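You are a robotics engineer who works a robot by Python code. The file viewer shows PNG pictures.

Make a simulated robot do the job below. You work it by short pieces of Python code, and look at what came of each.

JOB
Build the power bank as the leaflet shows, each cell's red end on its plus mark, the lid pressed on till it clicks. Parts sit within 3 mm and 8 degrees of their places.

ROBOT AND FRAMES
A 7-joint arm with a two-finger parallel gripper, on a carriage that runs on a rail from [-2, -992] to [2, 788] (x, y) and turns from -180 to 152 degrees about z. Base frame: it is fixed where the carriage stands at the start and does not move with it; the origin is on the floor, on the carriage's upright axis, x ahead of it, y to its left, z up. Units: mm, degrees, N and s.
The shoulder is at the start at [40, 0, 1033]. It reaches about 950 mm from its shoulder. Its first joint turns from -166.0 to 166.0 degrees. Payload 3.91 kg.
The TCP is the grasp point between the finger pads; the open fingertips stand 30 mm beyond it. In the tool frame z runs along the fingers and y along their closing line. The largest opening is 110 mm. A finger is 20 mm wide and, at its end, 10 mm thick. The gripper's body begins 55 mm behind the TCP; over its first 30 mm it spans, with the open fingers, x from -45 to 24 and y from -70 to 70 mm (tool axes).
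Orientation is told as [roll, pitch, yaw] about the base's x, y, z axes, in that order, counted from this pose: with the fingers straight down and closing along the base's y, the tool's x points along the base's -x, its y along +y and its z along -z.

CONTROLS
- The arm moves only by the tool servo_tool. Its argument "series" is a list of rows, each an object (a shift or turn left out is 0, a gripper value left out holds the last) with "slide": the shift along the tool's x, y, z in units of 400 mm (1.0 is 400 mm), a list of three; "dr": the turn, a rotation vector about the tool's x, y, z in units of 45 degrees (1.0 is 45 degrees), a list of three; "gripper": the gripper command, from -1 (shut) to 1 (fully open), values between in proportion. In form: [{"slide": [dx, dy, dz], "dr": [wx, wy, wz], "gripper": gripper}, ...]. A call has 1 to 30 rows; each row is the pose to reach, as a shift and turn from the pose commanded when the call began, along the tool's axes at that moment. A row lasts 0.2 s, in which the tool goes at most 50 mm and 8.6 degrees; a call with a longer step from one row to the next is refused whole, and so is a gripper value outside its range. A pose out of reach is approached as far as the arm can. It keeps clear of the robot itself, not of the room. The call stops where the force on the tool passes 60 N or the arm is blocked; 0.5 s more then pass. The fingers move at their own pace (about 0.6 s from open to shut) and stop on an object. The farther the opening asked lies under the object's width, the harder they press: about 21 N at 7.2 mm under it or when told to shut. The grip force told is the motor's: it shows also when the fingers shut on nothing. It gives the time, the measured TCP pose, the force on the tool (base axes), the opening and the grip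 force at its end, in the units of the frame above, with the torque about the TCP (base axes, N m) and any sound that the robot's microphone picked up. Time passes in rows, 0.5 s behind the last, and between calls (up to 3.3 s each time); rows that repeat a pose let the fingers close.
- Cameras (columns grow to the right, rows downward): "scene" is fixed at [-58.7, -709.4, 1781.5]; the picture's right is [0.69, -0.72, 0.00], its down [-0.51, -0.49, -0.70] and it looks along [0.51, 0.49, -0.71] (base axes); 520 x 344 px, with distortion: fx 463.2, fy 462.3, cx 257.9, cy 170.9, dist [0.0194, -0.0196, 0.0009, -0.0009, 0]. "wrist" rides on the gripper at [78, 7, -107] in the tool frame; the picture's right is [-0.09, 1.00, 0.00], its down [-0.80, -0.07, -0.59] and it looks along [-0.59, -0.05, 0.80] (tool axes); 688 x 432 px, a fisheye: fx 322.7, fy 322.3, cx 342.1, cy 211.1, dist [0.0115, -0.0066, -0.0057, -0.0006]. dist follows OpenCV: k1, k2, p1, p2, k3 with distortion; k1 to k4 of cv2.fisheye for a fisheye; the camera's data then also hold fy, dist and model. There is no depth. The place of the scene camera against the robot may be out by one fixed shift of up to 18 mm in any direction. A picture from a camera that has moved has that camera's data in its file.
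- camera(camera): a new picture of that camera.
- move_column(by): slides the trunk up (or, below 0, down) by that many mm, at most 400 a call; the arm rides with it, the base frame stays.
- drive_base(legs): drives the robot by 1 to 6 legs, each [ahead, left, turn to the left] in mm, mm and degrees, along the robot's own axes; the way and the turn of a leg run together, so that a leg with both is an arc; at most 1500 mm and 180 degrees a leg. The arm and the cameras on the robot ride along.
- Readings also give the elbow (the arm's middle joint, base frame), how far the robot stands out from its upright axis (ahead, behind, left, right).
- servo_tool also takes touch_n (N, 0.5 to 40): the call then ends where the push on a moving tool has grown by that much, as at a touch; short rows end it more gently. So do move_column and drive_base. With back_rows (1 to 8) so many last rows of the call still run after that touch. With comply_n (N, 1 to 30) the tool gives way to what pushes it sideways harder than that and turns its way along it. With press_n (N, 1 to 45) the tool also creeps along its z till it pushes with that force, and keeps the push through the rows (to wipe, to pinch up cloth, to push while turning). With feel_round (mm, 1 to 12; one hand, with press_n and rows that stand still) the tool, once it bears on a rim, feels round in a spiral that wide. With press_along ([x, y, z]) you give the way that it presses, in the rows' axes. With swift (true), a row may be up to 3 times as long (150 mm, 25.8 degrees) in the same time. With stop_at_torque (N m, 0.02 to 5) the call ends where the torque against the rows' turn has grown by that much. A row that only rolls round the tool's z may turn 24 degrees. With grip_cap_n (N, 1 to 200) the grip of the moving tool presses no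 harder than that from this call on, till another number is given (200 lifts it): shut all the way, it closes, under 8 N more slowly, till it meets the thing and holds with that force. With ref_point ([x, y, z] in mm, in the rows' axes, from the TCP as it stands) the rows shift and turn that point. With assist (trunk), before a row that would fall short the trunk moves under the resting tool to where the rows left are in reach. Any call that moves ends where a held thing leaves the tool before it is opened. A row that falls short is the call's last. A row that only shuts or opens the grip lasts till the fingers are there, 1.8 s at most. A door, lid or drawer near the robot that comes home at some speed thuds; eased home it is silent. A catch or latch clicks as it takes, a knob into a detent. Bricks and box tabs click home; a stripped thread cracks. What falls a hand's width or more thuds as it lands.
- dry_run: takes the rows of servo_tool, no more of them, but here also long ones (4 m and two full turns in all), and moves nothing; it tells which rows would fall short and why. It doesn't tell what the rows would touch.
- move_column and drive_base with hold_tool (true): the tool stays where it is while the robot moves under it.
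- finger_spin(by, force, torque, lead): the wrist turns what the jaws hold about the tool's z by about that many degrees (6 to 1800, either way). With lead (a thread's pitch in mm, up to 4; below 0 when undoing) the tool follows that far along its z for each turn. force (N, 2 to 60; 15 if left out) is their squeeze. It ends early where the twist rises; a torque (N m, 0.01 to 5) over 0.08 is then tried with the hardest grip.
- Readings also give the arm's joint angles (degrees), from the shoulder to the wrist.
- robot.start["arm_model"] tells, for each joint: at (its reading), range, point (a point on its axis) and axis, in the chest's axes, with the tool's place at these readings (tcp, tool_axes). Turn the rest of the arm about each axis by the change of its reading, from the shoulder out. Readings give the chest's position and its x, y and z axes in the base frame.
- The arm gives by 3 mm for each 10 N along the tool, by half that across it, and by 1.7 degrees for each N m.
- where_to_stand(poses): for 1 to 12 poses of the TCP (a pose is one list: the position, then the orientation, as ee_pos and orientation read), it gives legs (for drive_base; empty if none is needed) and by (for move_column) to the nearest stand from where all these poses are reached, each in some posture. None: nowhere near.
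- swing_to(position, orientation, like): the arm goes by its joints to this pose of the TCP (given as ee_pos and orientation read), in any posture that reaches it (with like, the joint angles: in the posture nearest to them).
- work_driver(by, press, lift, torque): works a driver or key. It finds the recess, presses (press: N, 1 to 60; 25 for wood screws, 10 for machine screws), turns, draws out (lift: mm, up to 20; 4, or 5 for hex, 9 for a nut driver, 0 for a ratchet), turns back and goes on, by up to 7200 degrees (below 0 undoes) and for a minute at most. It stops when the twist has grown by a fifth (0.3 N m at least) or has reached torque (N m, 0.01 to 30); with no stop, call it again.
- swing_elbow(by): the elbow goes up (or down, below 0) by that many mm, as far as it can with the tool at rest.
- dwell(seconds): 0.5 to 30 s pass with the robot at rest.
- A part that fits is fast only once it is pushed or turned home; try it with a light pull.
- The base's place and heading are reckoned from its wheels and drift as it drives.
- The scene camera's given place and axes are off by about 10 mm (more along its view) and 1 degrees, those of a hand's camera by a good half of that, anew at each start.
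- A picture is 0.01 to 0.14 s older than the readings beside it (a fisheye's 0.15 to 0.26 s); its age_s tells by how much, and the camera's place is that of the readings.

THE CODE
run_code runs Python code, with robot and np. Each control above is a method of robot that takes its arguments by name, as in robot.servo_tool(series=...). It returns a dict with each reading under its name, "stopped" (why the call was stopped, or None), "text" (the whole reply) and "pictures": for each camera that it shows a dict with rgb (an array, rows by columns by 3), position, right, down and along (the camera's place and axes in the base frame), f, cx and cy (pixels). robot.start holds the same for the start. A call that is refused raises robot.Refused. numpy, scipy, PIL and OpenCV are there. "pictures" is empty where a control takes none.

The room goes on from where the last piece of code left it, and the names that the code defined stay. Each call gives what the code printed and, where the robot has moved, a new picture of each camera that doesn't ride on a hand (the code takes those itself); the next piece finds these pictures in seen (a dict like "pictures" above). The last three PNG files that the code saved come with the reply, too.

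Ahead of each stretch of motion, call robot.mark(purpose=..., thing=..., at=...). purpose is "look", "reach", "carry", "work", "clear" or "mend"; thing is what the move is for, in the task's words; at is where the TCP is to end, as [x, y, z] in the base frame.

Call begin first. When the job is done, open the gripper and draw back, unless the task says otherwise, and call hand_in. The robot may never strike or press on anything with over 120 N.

Request:
begin()

```text
The code runs in /workdir/runs/start0.
time_s: 0.0
ee_pos: [488.7, -75.2, 1107.3]
orientation: [0.0, 0.0, 0.0]
contact_force: [0.1, 0.3, -1.1]
ft_torque: [0.05, 0.04, -0.03]
grip_width: 110.0
grasp_force: 0.1
joint angles: [9.6, 10.0, 0.3, 100.2, 0.0, 69.8, -9.3]
elbow: [144.0, -17.4, 1401.6]
trunk travel left (down, up): [-478.0, 112.0]
robot x, y, heading: [2.9, -0.0, -0.1]
stands out: [533.0, 209.0, 999.0, 1202.0]
chest position: [0.6, -0.5, 1033.2]
chest axes: [[1.0, 0.0, 0.0], [0.0, 1.0, 0.0], [0.0, 0.0, 1.0]]
at 0 s; pictures: scene
```

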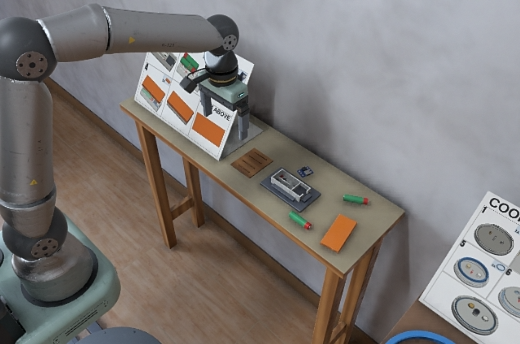

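```python
from PIL import Image
import cv2
print(robot.start.keys())
print(robot.start['text'])
print(robot.start['arm_model'])
s=robot.camera(camera='scene'); w=robot.camera(camera='wrist')
print(s['text']); print(w['text'])
ps=s['pictures']['scene']; pw=w['pictures']['wrist']
for p in (ps,pw): print({k:v for k,v in p.items() if k!='rgb'})
Image.fromarray(ps['rgb']).resize((1560,1032),Image.LANCZOS).save('s.png')
Image.fromarray(pw['rgb']).resize((1376,864),Image.LANCZOS).save('w.png')
```

```text
dict_keys(['stopped', 'text', 'time_s', 'ee_pos', 'orientation', 'contact_force', 'ft_torque', 'grip_width', 'grasp_force', 'joint angles', 'elbow', 'trunk travel left (down, up)', 'robot x, y, heading', 'stands out', 'chest position', 'chest axes', 'pictures', 'arm_model'])
time_s: 0.0
ee_pos: [488.7, -75.2, 1107.3]
orientation: [0.0, 0.0, 0.0]
contact_force: [0.1, 0.3, -1.1]
ft_torque: [0.05, 0.04, -0.03]
grip_width: 110.0
grasp_force: 0.1
joint angles: [9.6, 10.0, 0.3, 100.2, 0.0, 69.8, -9.3]
elbow: [144.0, -17.4, 1401.6]
trunk travel left (down, up): [-478.0, 112.0]
robot x, y, heading: [2.9, -0.0, -0.1]
stands out: [533.0, 209.0, 999.0, 1202.0]
chest position: [0.6, -0.5, 1033.2]
chest axes: [[1.0, 0.0, 0.0], [0.0, 1.0, 0.0], [0.0, 0.0, 1.0]]
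{'at': [9.61, 9.99, 0.28, 100.18, -0.05, 69.83, -9.32], 'range': [[-164.0, 164.0], [-84.0, 118.0], [-147.0, 147.0], [2.0, 147.0], [-164.0, 164.0], [-115.0, 115.0], [-172.0, 172.0]], 'point': [[40.0, 0.0, -160.0], [40.0, 0.0, 0.0], [59.5, -3.3, 112.3], [141.7, -17.0, 367.7], [261.3, -36.7, 363.5], [488.0, -73.9, 279.1], [488.0, -73.9, 209.1]], 'axis': [[0.0, 0.0, -1.0], [0.167, 0.986, 0.0], [0.171, -0.029, 0.9848], [0.1622, 0.9868, 0.0009], [0.9263, -0.152, -0.3447], [0.1619, 0.9868, 0.0001], [0.0001, 0.0, -1.0]], 'slides': [False, False, False, False, False, False, False], 'tcp': [488.1, -73.9, 74.1], 'tool_axes': [[-1.0, 0.0, -0.0001], [0.0, 1.0, 0.0], [0.0001, 0.0, -1.0]]}
taken
taken
{'position': array([ -58.7, -709.4, 1781.5]), 'right': array([ 0.6933, -0.7207,  0.    ]), 'down': array([-0.5122, -0.4927, -0.7035]), 'along': array([ 0.507 ,  0.4877, -0.7107]), 'f': 463.2, 'cx': 257.9, 'cy': 170.9, 'fy': 462.3, 'dist': array([ 0.0194, -0.0196,  0.0009, -0.0009,  0.    ]), 'model': 'radial', 'age_s': 0.019}
{'position': array([ 410.7,  -68. , 1214.1]), 'right': array([8.820e-02, 9.961e-01, 2.000e-04]), 'down': array([ 0.8009, -0.071 ,  0.5945]), 'along': array([ 0.5922, -0.0524, -0.8042]), 'f': 322.7, 'cx': 342.1, 'cy': 211.1, 'fy': 322.3, 'dist': array([ 0.0115, -0.0066, -0.0057, -0.0006]), 'model': 'fisheye', 'age_s': 0.172}
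at 0 s; pictures: s.png, w.png
```

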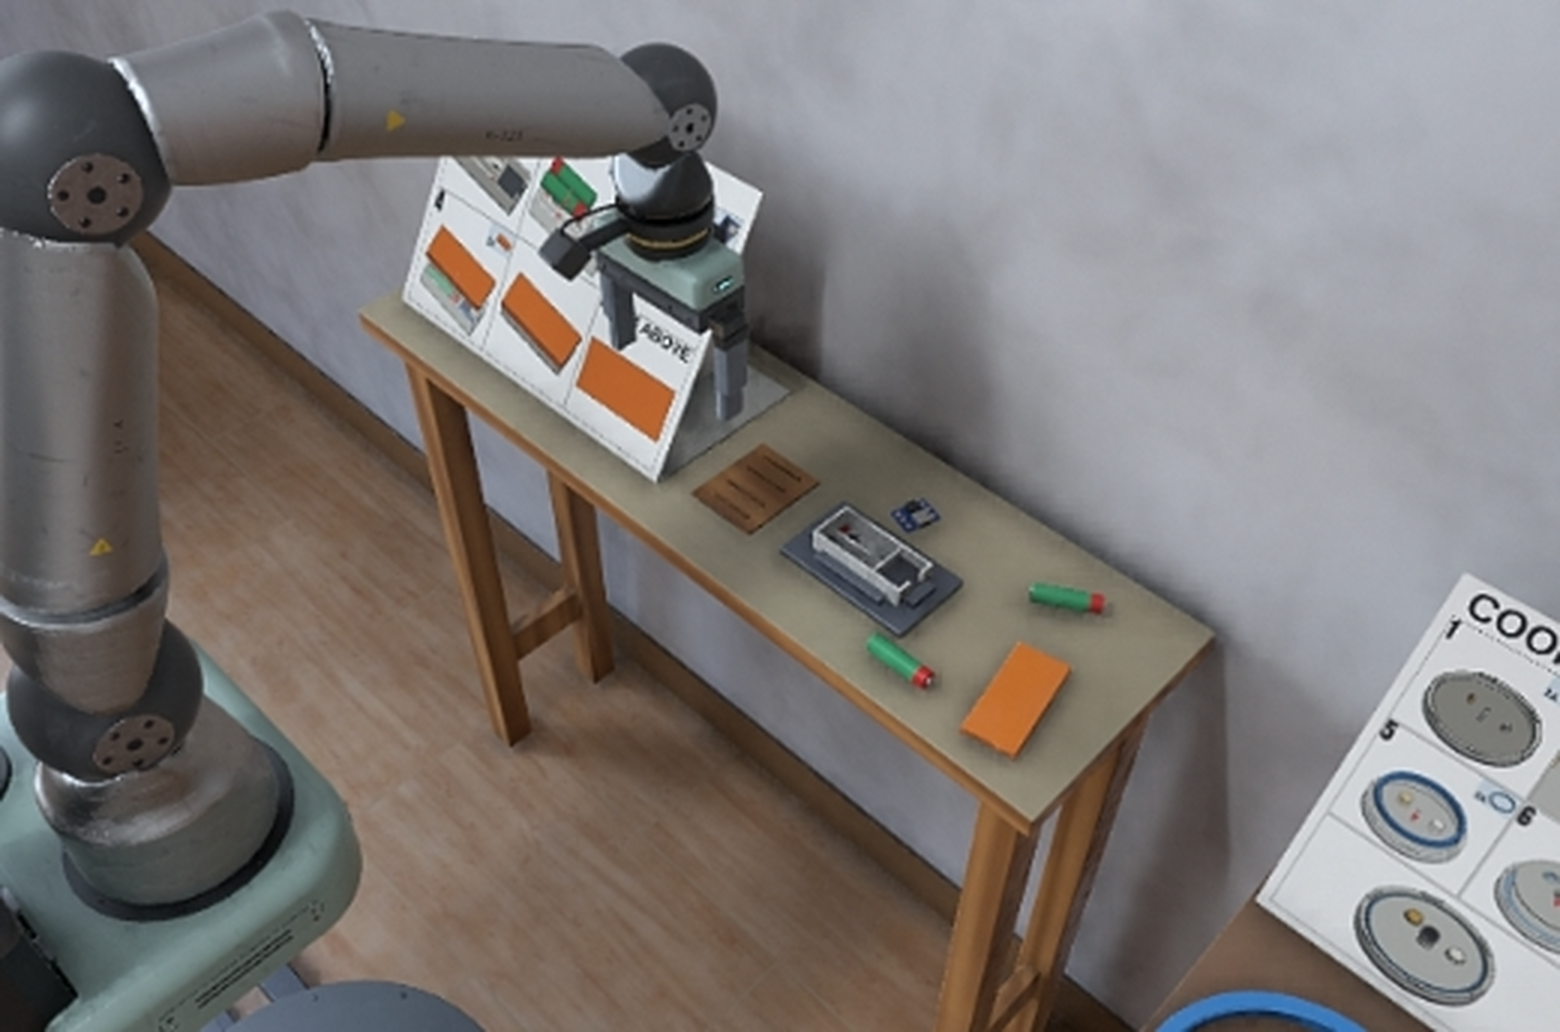

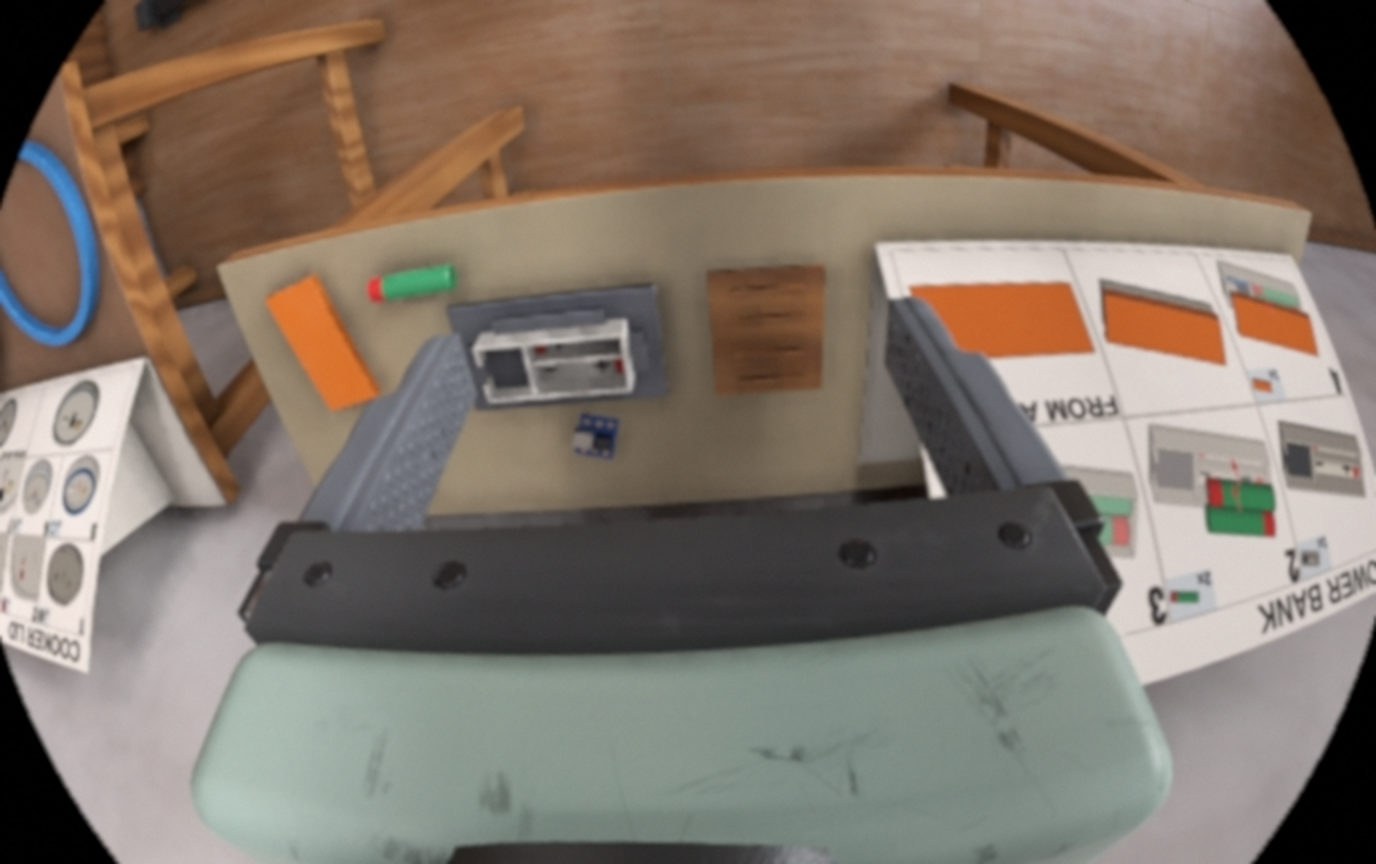

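```python
from scipy.spatial.transform import Rotation as Rot
def ray(p,uv):
    uv=np.asarray(uv,float).reshape(-1,1,2)
    K=np.array([[p['f'],0,p['cx']],[0,p['fy'],p['cy']],[0,0,1]])
    if p['model']=='fisheye': n=cv2.fisheye.undistortPoints(uv,K,np.array(p['dist'],float))
    else: n=cv2.undistortPoints(uv,K,np.array(p['dist'],float))
    n=n.reshape(-1,2)
    d=n[:,:1]*p['right']+n[:,1:]*p['down']+p['along']
    return d/np.linalg.norm(d,axis=1,keepdims=True)
def onz(p,uv,z):
    d=ray(p,uv); t=(z-p['position'][2])/d[:,2]
    return p['position']+d*t[:,None]
def proj(p,X):
    X=np.asarray(X,float).reshape(-1,3)-p['position']
    x=X@p['right'];y=X@p['down'];z=X@p['along']
    k=p['dist']
    if p['model']=='fisheye':
        r=np.hypot(x,y)+1e-12; th=np.arctan2(r,z)
        td=th*(1+k[0]*th**2+k[1]*th**4+k[2]*th**6+k[3]*th**8)
        a=x/r*td;b=y/r*td
    else:
        x=x/z;y=y/z;r2=x*x+y*y;c=1+k[0]*r2+k[1]*r2**2+k[4]*r2**3
        a=x*c+2*k[2]*x*y+k[3]*(r2+2*x*x); b=y*c+k[2]*(r2+2*y*y)+2*k[3]*x*y
    return np.stack([p['f']*a+p['cx'],p['fy']*b+p['cy']],1)
def tri(obs):
    A=np.zeros((3,3));b=np.zeros(3)
    for p,uv in obs:
        d=ray(p,uv)[0];M=np.eye(3)-np.outer(d,d);A+=M;b+=M@p['position']
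    X=np.linalg.solve(A,b)
    return X,[np.round(proj(p,X)[0]-uv,1) for p,uv in obs]
def shot(cam,n=4):
    ps=[robot.camera(camera=cam)['pictures'][cam] for i in range(n)]
    p=dict(ps[-1]); p['rgb']=np.mean([q['rgb'].astype(float) for q in ps],0).round().astype(np.uint8); return p
def crop(p,box,sc,name,rot=False,grid=False):
    x0,y0,x1,y1=box
    im=cv2.resize(p['rgb'][y0:y1,x0:x1],None,fx=sc,fy=sc,interpolation=cv2.INTER_CUBIC)
    if rot: im=im[::-1,::-1].copy()
    if grid:
        for u in range((x0//10+1)*10,x1,10):
            X=int((u-x0+.5)*sc); cv2.line(im,(X,0),(X,8),(255,255,0),1); cv2.putText(im,str(u),(X-12,20),0,.4,(255,255,0),1)
        for v in range((y0//10+1)*10,y1,10):
            Y=int((v-y0+.5)*sc); cv2.line(im,(0,Y),(8,Y),(255,255,0),1); cv2.putText(im,str(v),(10,Y+4),0,.4,(255,255,0),1)
    Image.fromarray(im).save(name)
S0=shot('scene',6);W0=shot('wrist',6)
crop(W0,(420,100,688,350),5,'a.png',rot=True)
crop(W0,(210,130,350,240),10,'b.png',grid=True)
crop(S0,(250,150,380,260),10,'c.png',grid=True)
```

```text
at 0 s; pictures: a.png, b.png, c.png
```

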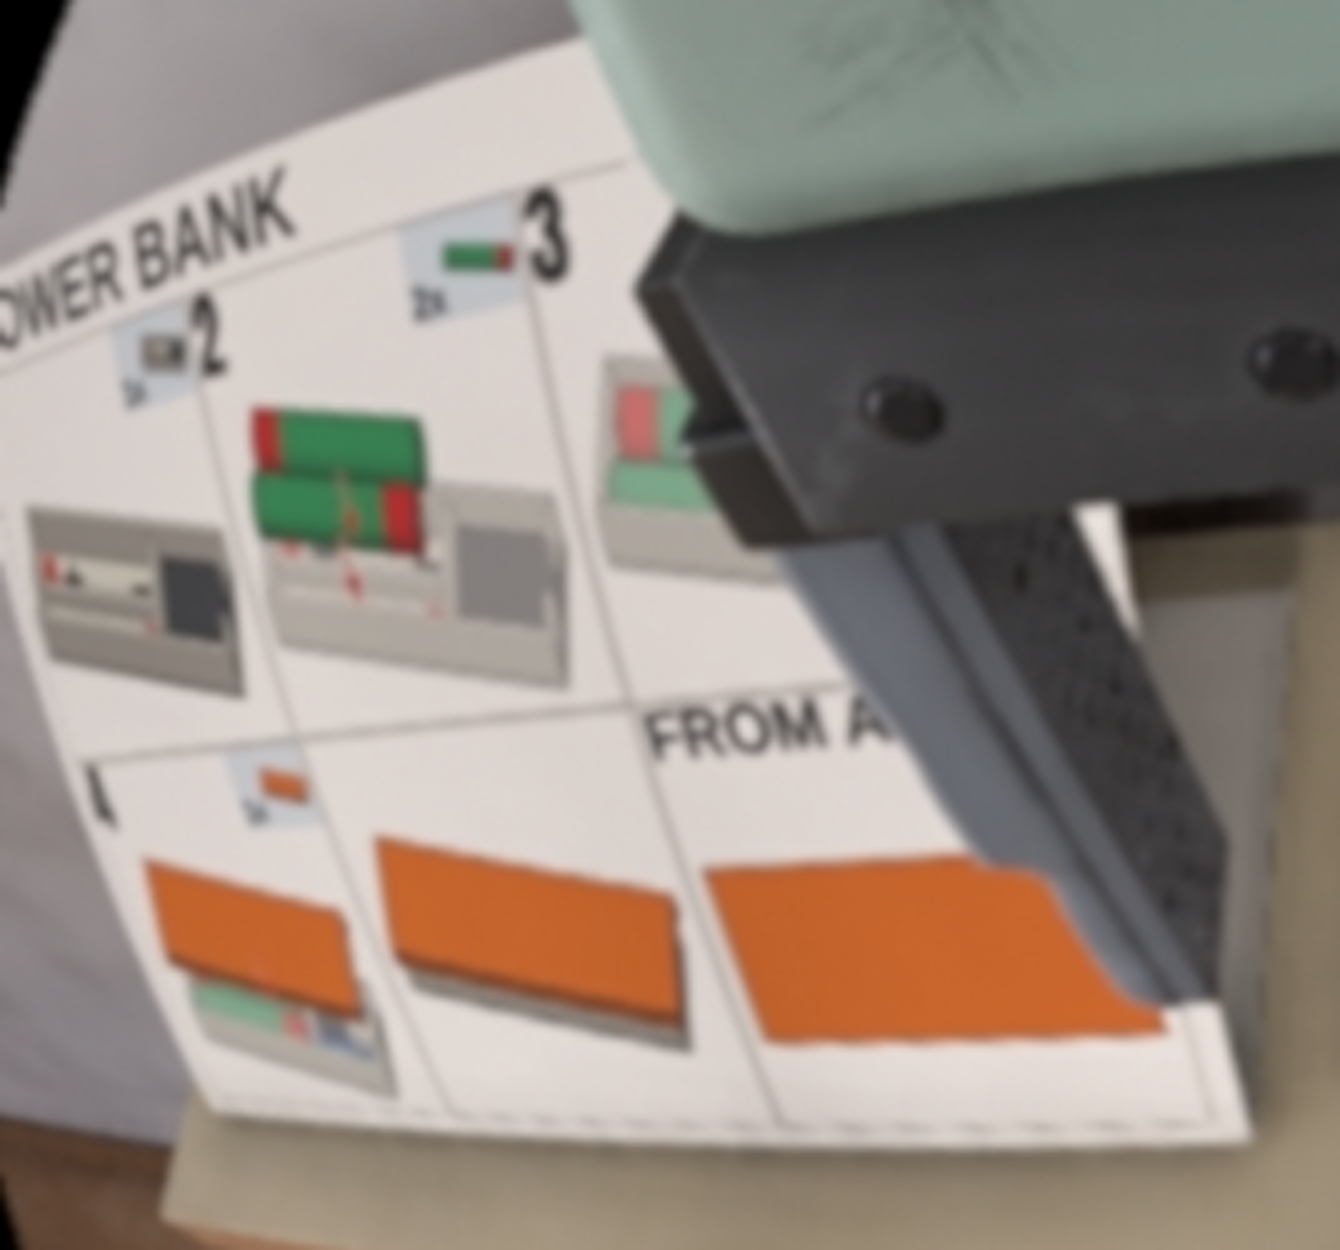

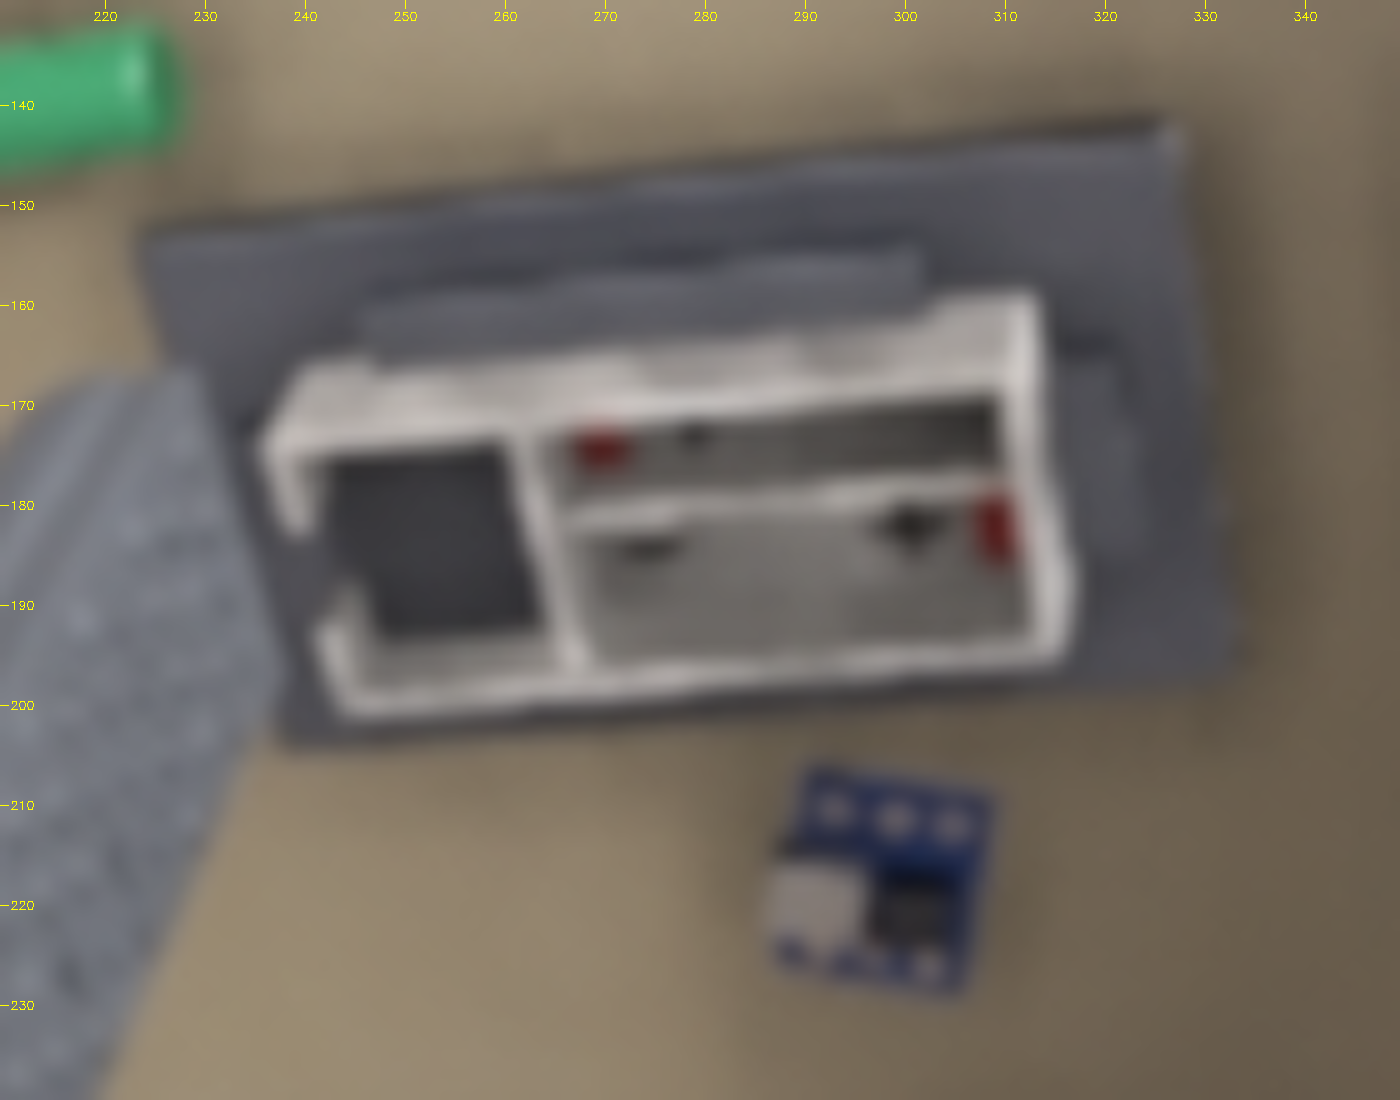

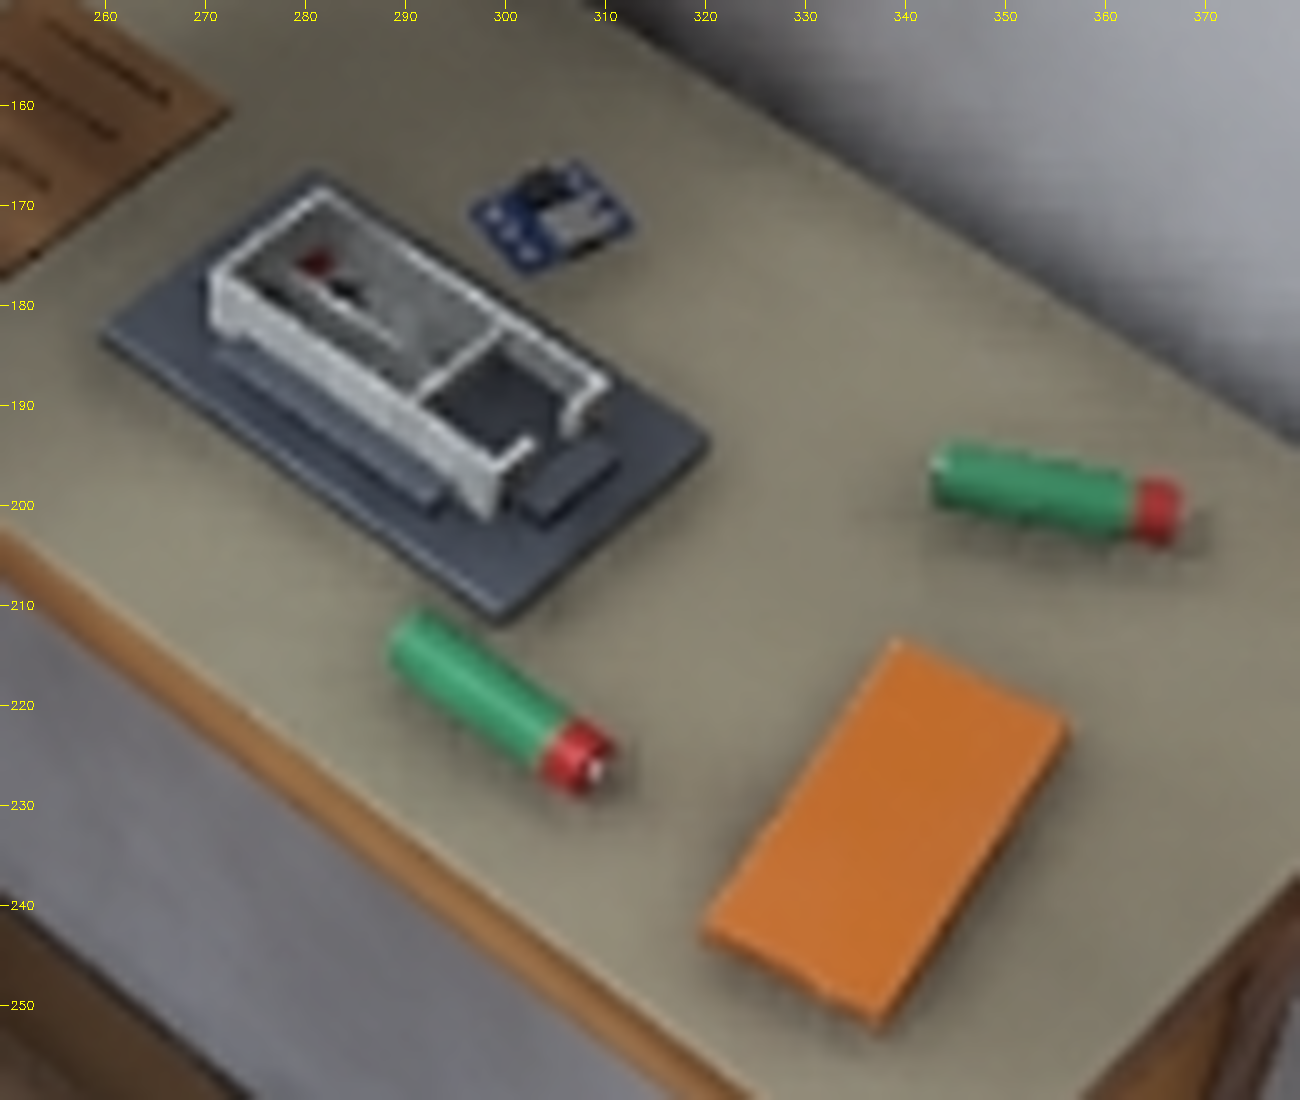

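```python
np.set_printoptions(suppress=True,precision=1)
pairs={'case top near +y':((271.3,177.0),(311.5,167.5)),'case top far +y':((281.5,168.5),(315,195)),'case top far -y':((310,187.7),(244,200)),'case top near -y':((298.8,196.7),(237,173.7)),
'plate near +y':((259.7,183.3),(327.5,142.3)),'plate near -y':((299.5,211.2),(223,153.3)),'plate far+y':((281,166.3),(333.5,197.5)),
'board near +y':((296.3,170.5),(309.3,208.5)),'board near -y':((302.3,177),(290,205.8)),'board far -y':((313,172),(286,226)),'board far +y':((307,165.7),(306,229.3)),
'lid a':((319.7,242.5),(158,137)),'lid b':((337.3,251.8),(133,148.5)),'lid c':((356.5,221.7),(166,204.5)),'table corner':((343,273.5),(108.5,132.5)),'wood':((272.8,160.3),(358,196.5))}
for k,(a,b) in pairs.items(): print(k,*tri([(S0,a),(W0,b)]))
crop(W0,(100,110,240,220),10,'b.png',grid=True)
crop(W0,(330,110,440,220),10,'a.png',grid=True)
```

```text
case top near +y [ 601.  -123.2  864.3] [array([-0.7,  0.6]), array([-0.3,  2. ])]
case top far +y [ 641.3 -123.9  867.5] [array([-0.8,  1. ]), array([-0.2,  2.7])]
case top far -y [ 644.5 -224.2  861.1] [array([-0.9,  1.1]), array([-0.1,  2.8])]
case top near -y [ 601.1 -222.7  860.7] [array([-0.6,  0.6]), array([-0.2,  1.7])]
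plate near +y [ 578.2 -101.6  841.5] [array([-0.5,  0.4]), array([-0.3,  1.4])]
plate near -y [ 579.9 -244.8  837.6] [array([-0.7,  0.6]), array([-0.2,  1.8])]
plate far+y [ 663.6 -102.6  844.7] [array([-1. ,  1.1]), array([-0.2,  3.1])]
board near +y [ 686.5 -140.7  836.4] [array([-1.1,  1.5]), array([-0.1,  3.6])]
board near -y [ 680.  -168.7  834.7] [array([-1.1,  1.4]), array([-0.1,  3.5])]
board far -y [ 713.6 -180.5  838.8] [array([-0.9,  1.4]), array([0.1, 3.1])]
board far +y [ 723.2 -151.   837.5] [array([-0.8,  1.2]), array([0.1, 2.8])]
lid a [ 542.8 -343.   829.7] [array([-0.7,  0.6]), array([-0.2,  1.6])]
lid b [ 550.3 -392.7  832.5] [array([-0.4,  0.3]), array([-0.1,  0.8])]
lid c [ 656.  -373.   834.8] [array([-0.8,  1. ]), array([-0.,  2.])]
table corner [ 517.3 -437.   823.3] [array([ 0., -0.]), array([ 0. , -0.1])]
wood [665.5 -68.6 844.4] [array([-1.1,  1.2]), array([-0.2,  3.3])]
at 0 s; pictures: b.png, a.png
```

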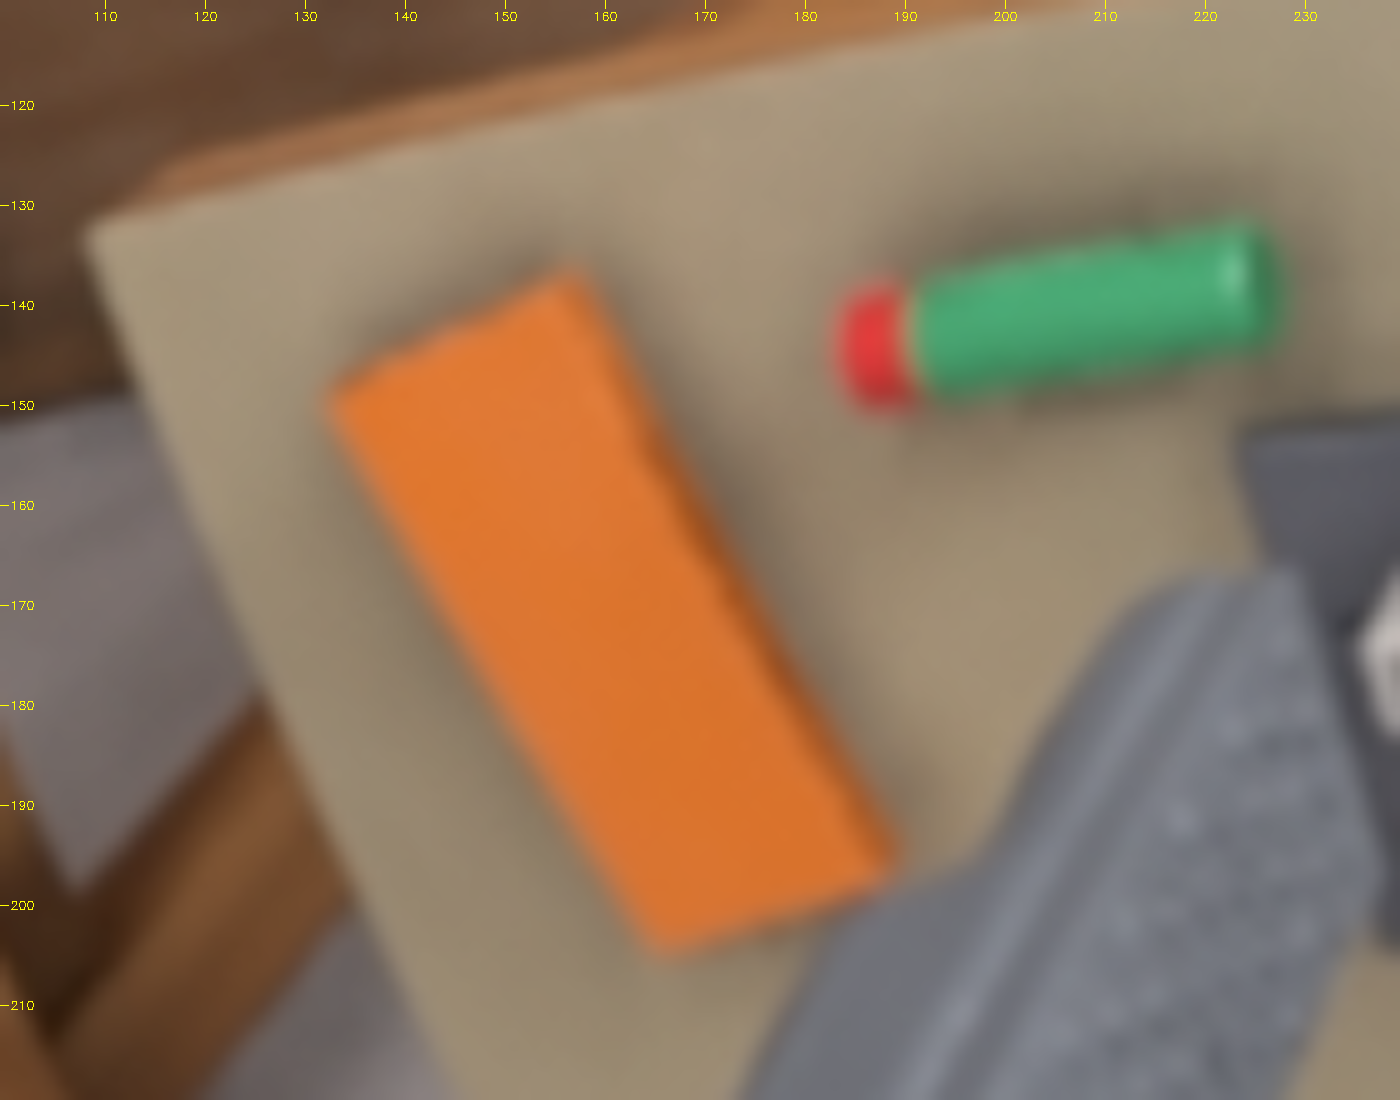

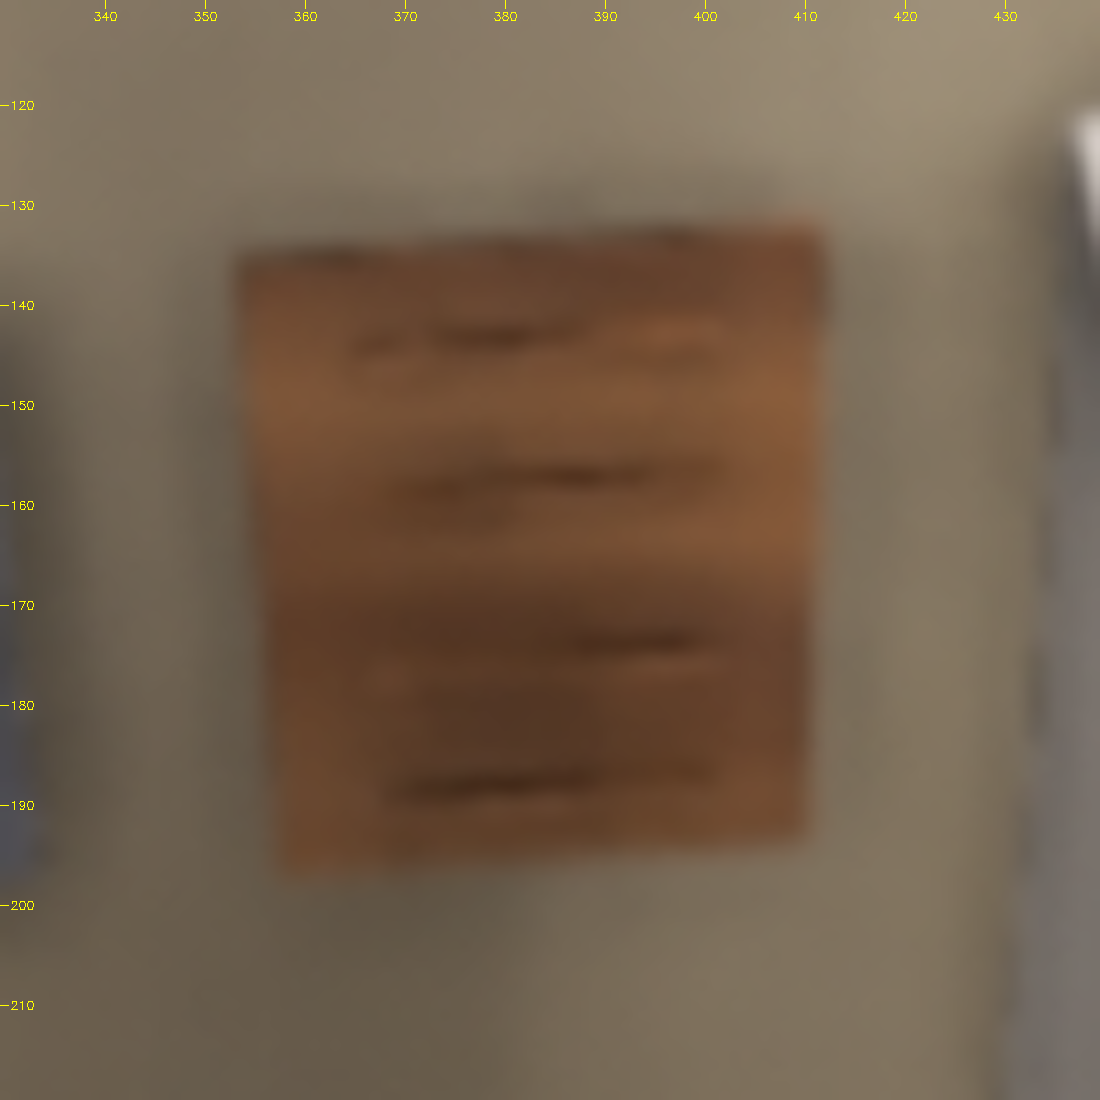

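```python
print('table far corner',onz(S0,[(404.5,211.5),(343,273.5),(310,151),(380,194)],828))
print('cell1',onz(S0,[(290,213),(309,226.3)],840)); print('cell2',onz(S0,[(343.5,197),(367,201)],840))
print('wall foot',onz(S0,[(60,103),(130,152),(200,203),(300,277),(365,335)],0))
R0=np.diag([-1.,1,-1])
def Rof(o): return Rot.from_euler('xyz',o,degrees=True).as_matrix()@R0
st=robot.start
P=np.array(st['ee_pos']);R=Rof(st['orientation'])
W0['P']=P;W0['R']=R;W0['gw']=110
pts=np.array([[x,y,30] for y in(-65,-55,55,65) for x in (-10,10)])
uv=proj(W0,P+pts@R.T);print(np.c_[pts,uv])
crop(W0,(190,150,260,220),12,'a.png',grid=True);crop(W0,(425,130,495,200),12,'b.png',grid=True)
```

```text
table far corner [[ 782.4 -441.9  828. ]
 [ 514.3 -438.4  828. ]
 [ 792.  -109.8  828. ]
 [ 790.4 -360.   828. ]]
cell1 [[ 559.2 -231.9  840. ]
 [ 559.7 -295.8  840. ]]
cell2 [[ 701.9 -299.4  840. ]
 [ 734.  -353.4  840. ]]
wall foot [[ 782.9 1831.3    0. ]
 [ 821.4 1136.1    0. ]
 [ 844.1  565.5    0. ]
 [ 866.1  -77.3    0. ]
 [ 843.1 -436.2    0. ]]
[[-10.  -65.   30.  222.9 200.5]
 [ 10.  -65.   30.  212.1 168.3]
 [-10.  -55.   30.  239.8 199. ]
 [ 10.  -55.   30.  229.8 166.1]
 [-10.   55.   30.  449.7 183.5]
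 [ 10.   55.   30.  453.2 148.5]
 [-10.   65.   30.  467.7 182.4]
 [ 10.   65.   30.  472.2 147.8]]
at 0 s; pictures: a.png, b.png
```

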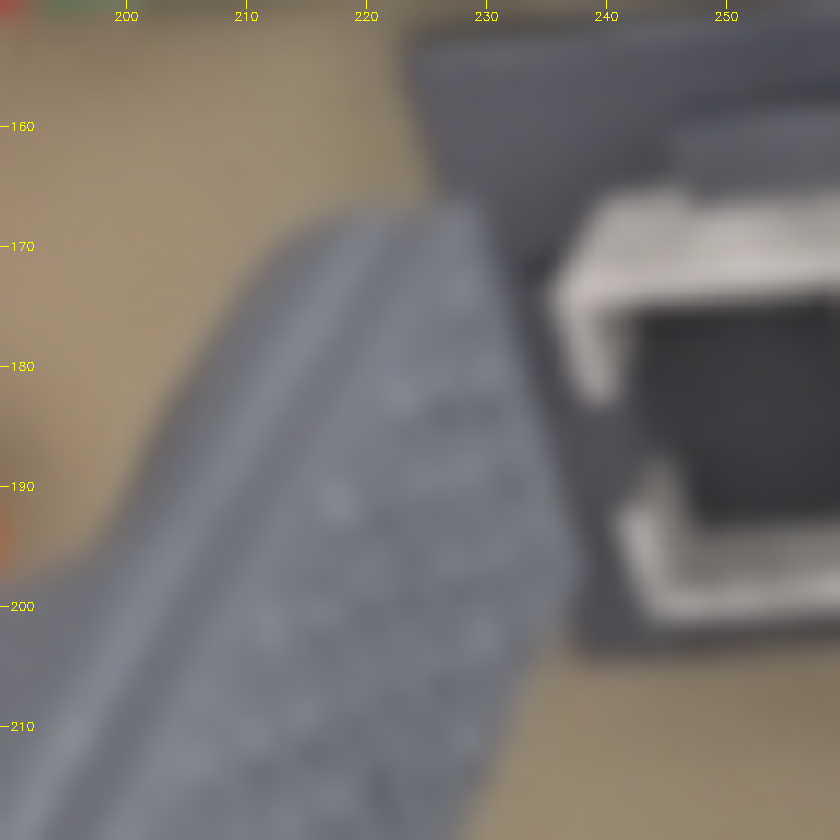

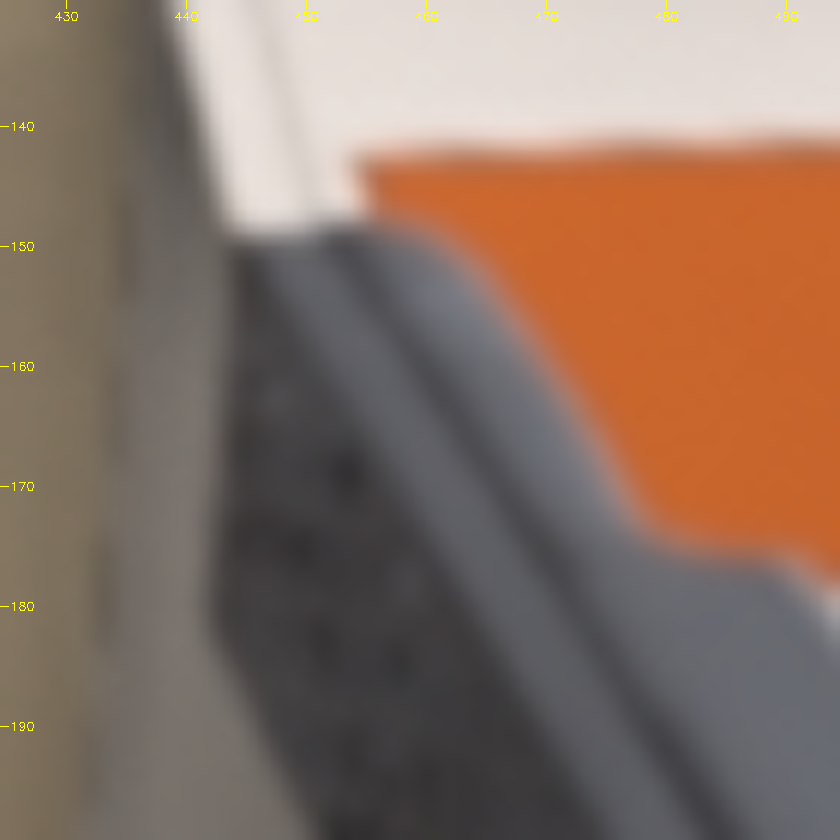

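```python
from scipy.spatial.transform import Slerp
last=robot.start
def pose(): return np.array(last['ee_pos'],float),Rof(last['orientation'])
def g_of(w): return float(np.clip(w/55-1,-1,1))
def show(r):
    print({k:r.get(k) for k in ('stopped','time_s','ee_pos','orientation','contact_force','ft_torque','grip_width','grasp_force','joint angles')})
    for l in r['text'].split('\n'):
        if l.split(':')[0] not in ('time_s','ee_pos','orientation','contact_force','ft_torque','grip_width','grasp_force','joint angles','elbow','trunk travel left (down, up)','robot x, y, heading','stands out','chest position','chest axes'): print('  >',l)
def rows_for(poses,grips=None):
    P,R=pose();rows=[]
    for i,(p,r) in enumerate(poses):
        row={'slide':(R.T@(np.array(p)-P)/400).tolist(),'dr':(Rot.from_matrix(R.T@r).as_rotvec(degrees=True)/45).tolist()}
        if grips is not None and grips[i] is not None: row['gripper']=g_of(grips[i])
        rows.append(row)
    return rows
def path(wps,ori,step=35,astep=8,turn=(0,1),blend=25):
    """smooth path through waypoints; orientation changes over the fraction `turn` of the way"""
    P,R=pose();pts=[P]+[np.array(w,float) for w in wps]
    dense=[pts[0]]
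    for i in range(1,len(pts)-1):
        a,b,c=pts[i-1],pts[i],pts[i+1]
        la,lc=np.linalg.norm(b-a),np.linalg.norm(c-b);d=min(blend,la/2,lc/2)
        s=b+(a-b)/la*d;e=b+(c-b)/lc*d
        for t in np.linspace(0,1,12): dense.append((1-t)**2*s+2*t*(1-t)*b+t*t*e)
    dense.append(pts[-1]);dense=np.array(dense)
    L=np.r_[0,np.cumsum(np.linalg.norm(np.diff(dense,axis=0),axis=1)+1e-9)]
    R1=Rof(ori);rv=Rot.from_matrix(R.T@R1).as_rotvec(degrees=True);ang=np.linalg.norm(rv)
    s=np.linspace(0,1,1001);fr=np.clip((s-turn[0])/(turn[1]-turn[0]),0,1)
    cost=np.r_[0,np.cumsum(np.maximum(np.diff(s)*L[-1]/step,np.diff(fr)*ang/astep))]
    n=max(1,int(np.ceil(cost[-1])));out=[]
    for c in np.linspace(0,cost[-1],n+1)[1:]:
        si=np.interp(c,cost,s);f=np.interp(si,s,fr)
        out.append((np.array([np.interp(si*L[-1],L,dense[:,k]) for k in range(3)]),R@Rot.from_rotvec(rv*f,degrees=True).as_matrix()))
    return out
def go(wps,ori,grip=None,step=35,turn=(0,1),blend=25,dry=False,**kw):
    global last
    ps=path(wps,ori,step=step,turn=turn,blend=blend)
    rows=rows_for(ps,None if grip is None else [grip]*len(ps))
    if dry: print(len(rows),robot.dry_run(series=rows)['text']);return
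    last=robot.servo_tool(series=rows,**kw);show(last);return last
def wshot(n=4):
    p=shot('wrist',n);p['P'],p['R']=pose();p['gw']=last['grip_width'];return p
go([(550,-185,985)],(0,0,-75),dry=True)
robot.mark(purpose='reach',thing='first cell',at=[559,-264,865])
go([(550,-185,985)],(0,0,-75),grip=70)
W1=wshot();S1=shot('scene',6)
crop(W1,(0,0,688,432),2,'a.png');crop(S1,(125,20,265,165),8,'b.png')
```

```text
10 every row is in reach
{'stopped': None, 'time_s': 2.5, 'ee_pos': [549.0, -183.7, 983.9], 'orientation': [-0.3, 0.0, -74.9], 'contact_force': [0.2, 0.5, 0.5], 'ft_torque': [-0.01, 0.03, -0.02], 'grip_width': 69.7, 'grasp_force': 0.0, 'joint angles': [9.6, 29.5, -13.8, 93.0, 7.8, 58.8, 49.1]}
  > joints allow a turn about the tool's z of: [160.0, -270.0]
at 2 s; pictures: scene, a.png, b.png
```

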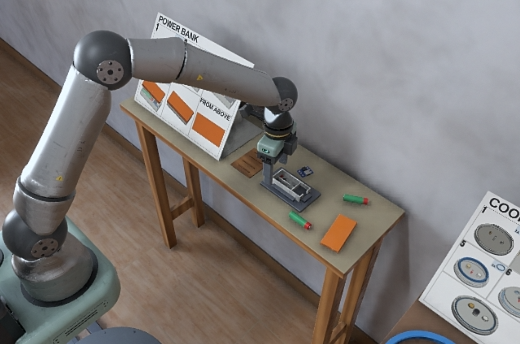

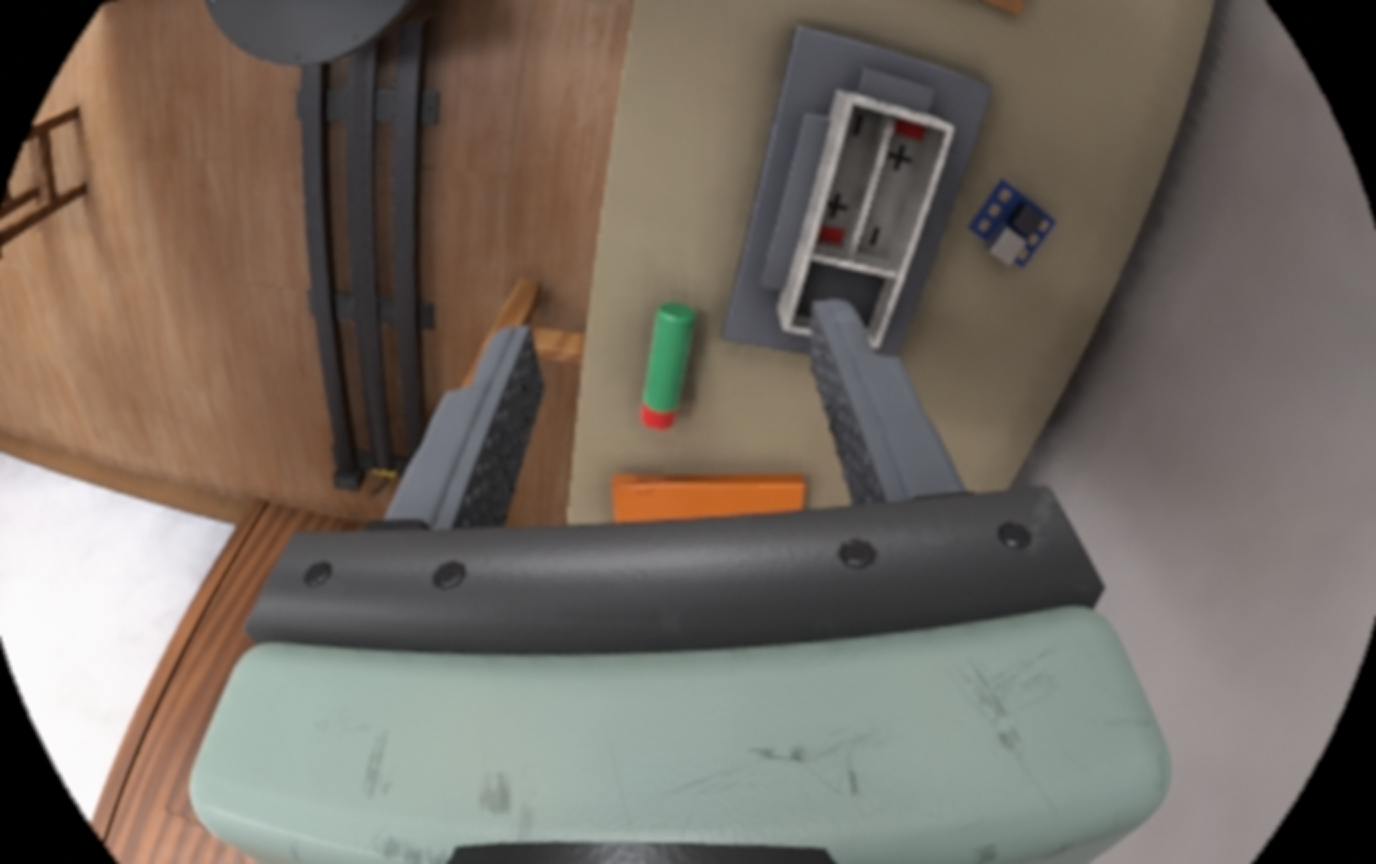

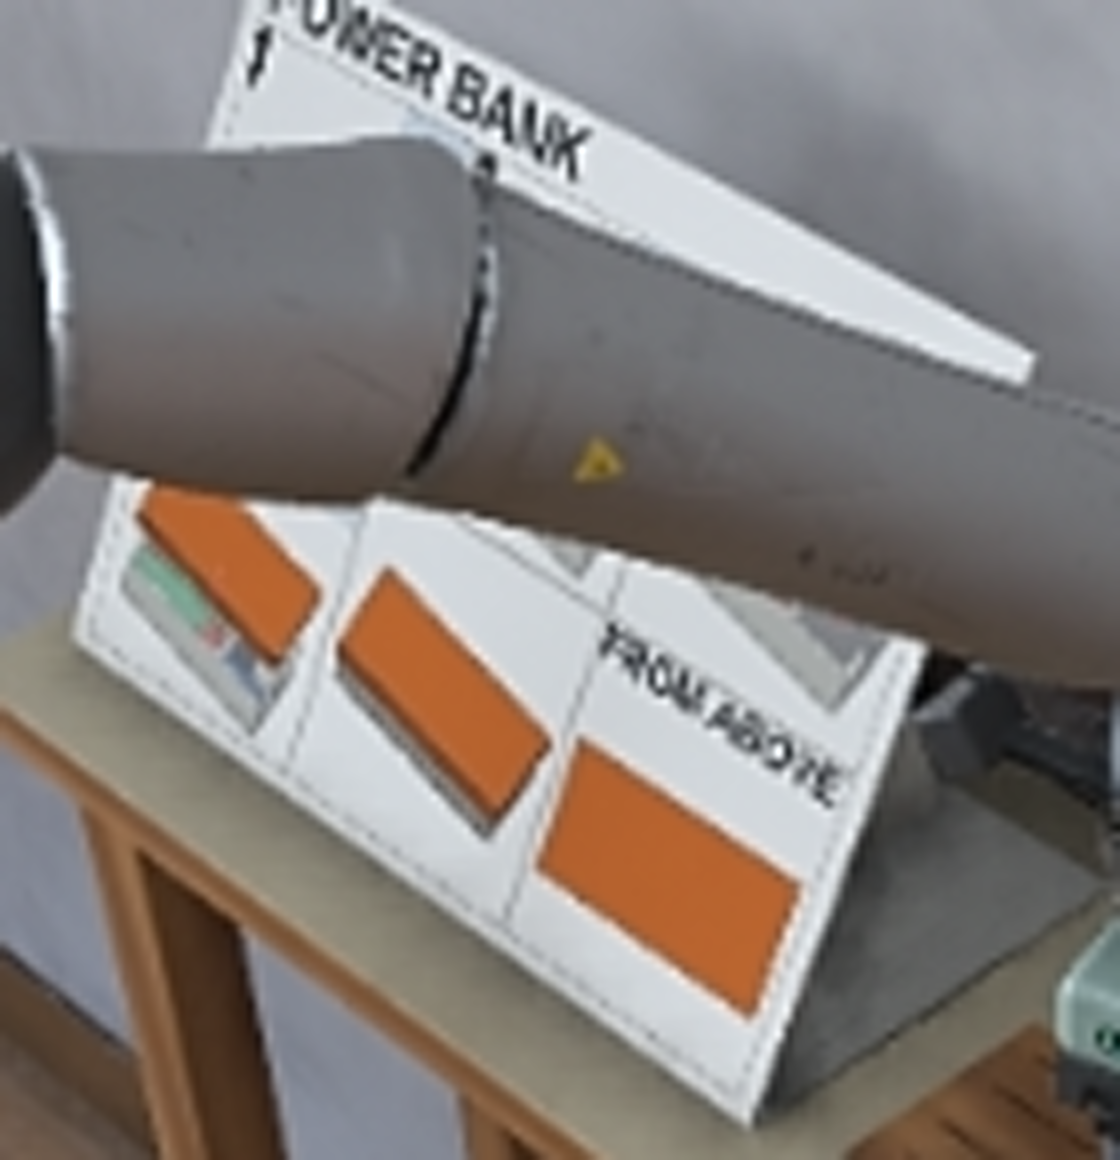

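```python
crop(W1,(380,5,505,105),11,'a.png',grid=True);crop(W1,(355,100,480,200),11,'b.png',grid=True);crop(W1,(470,78,540,142),16,'c.png',grid=True)
```

```text
at 2 s; pictures: a.png, b.png, c.png
```

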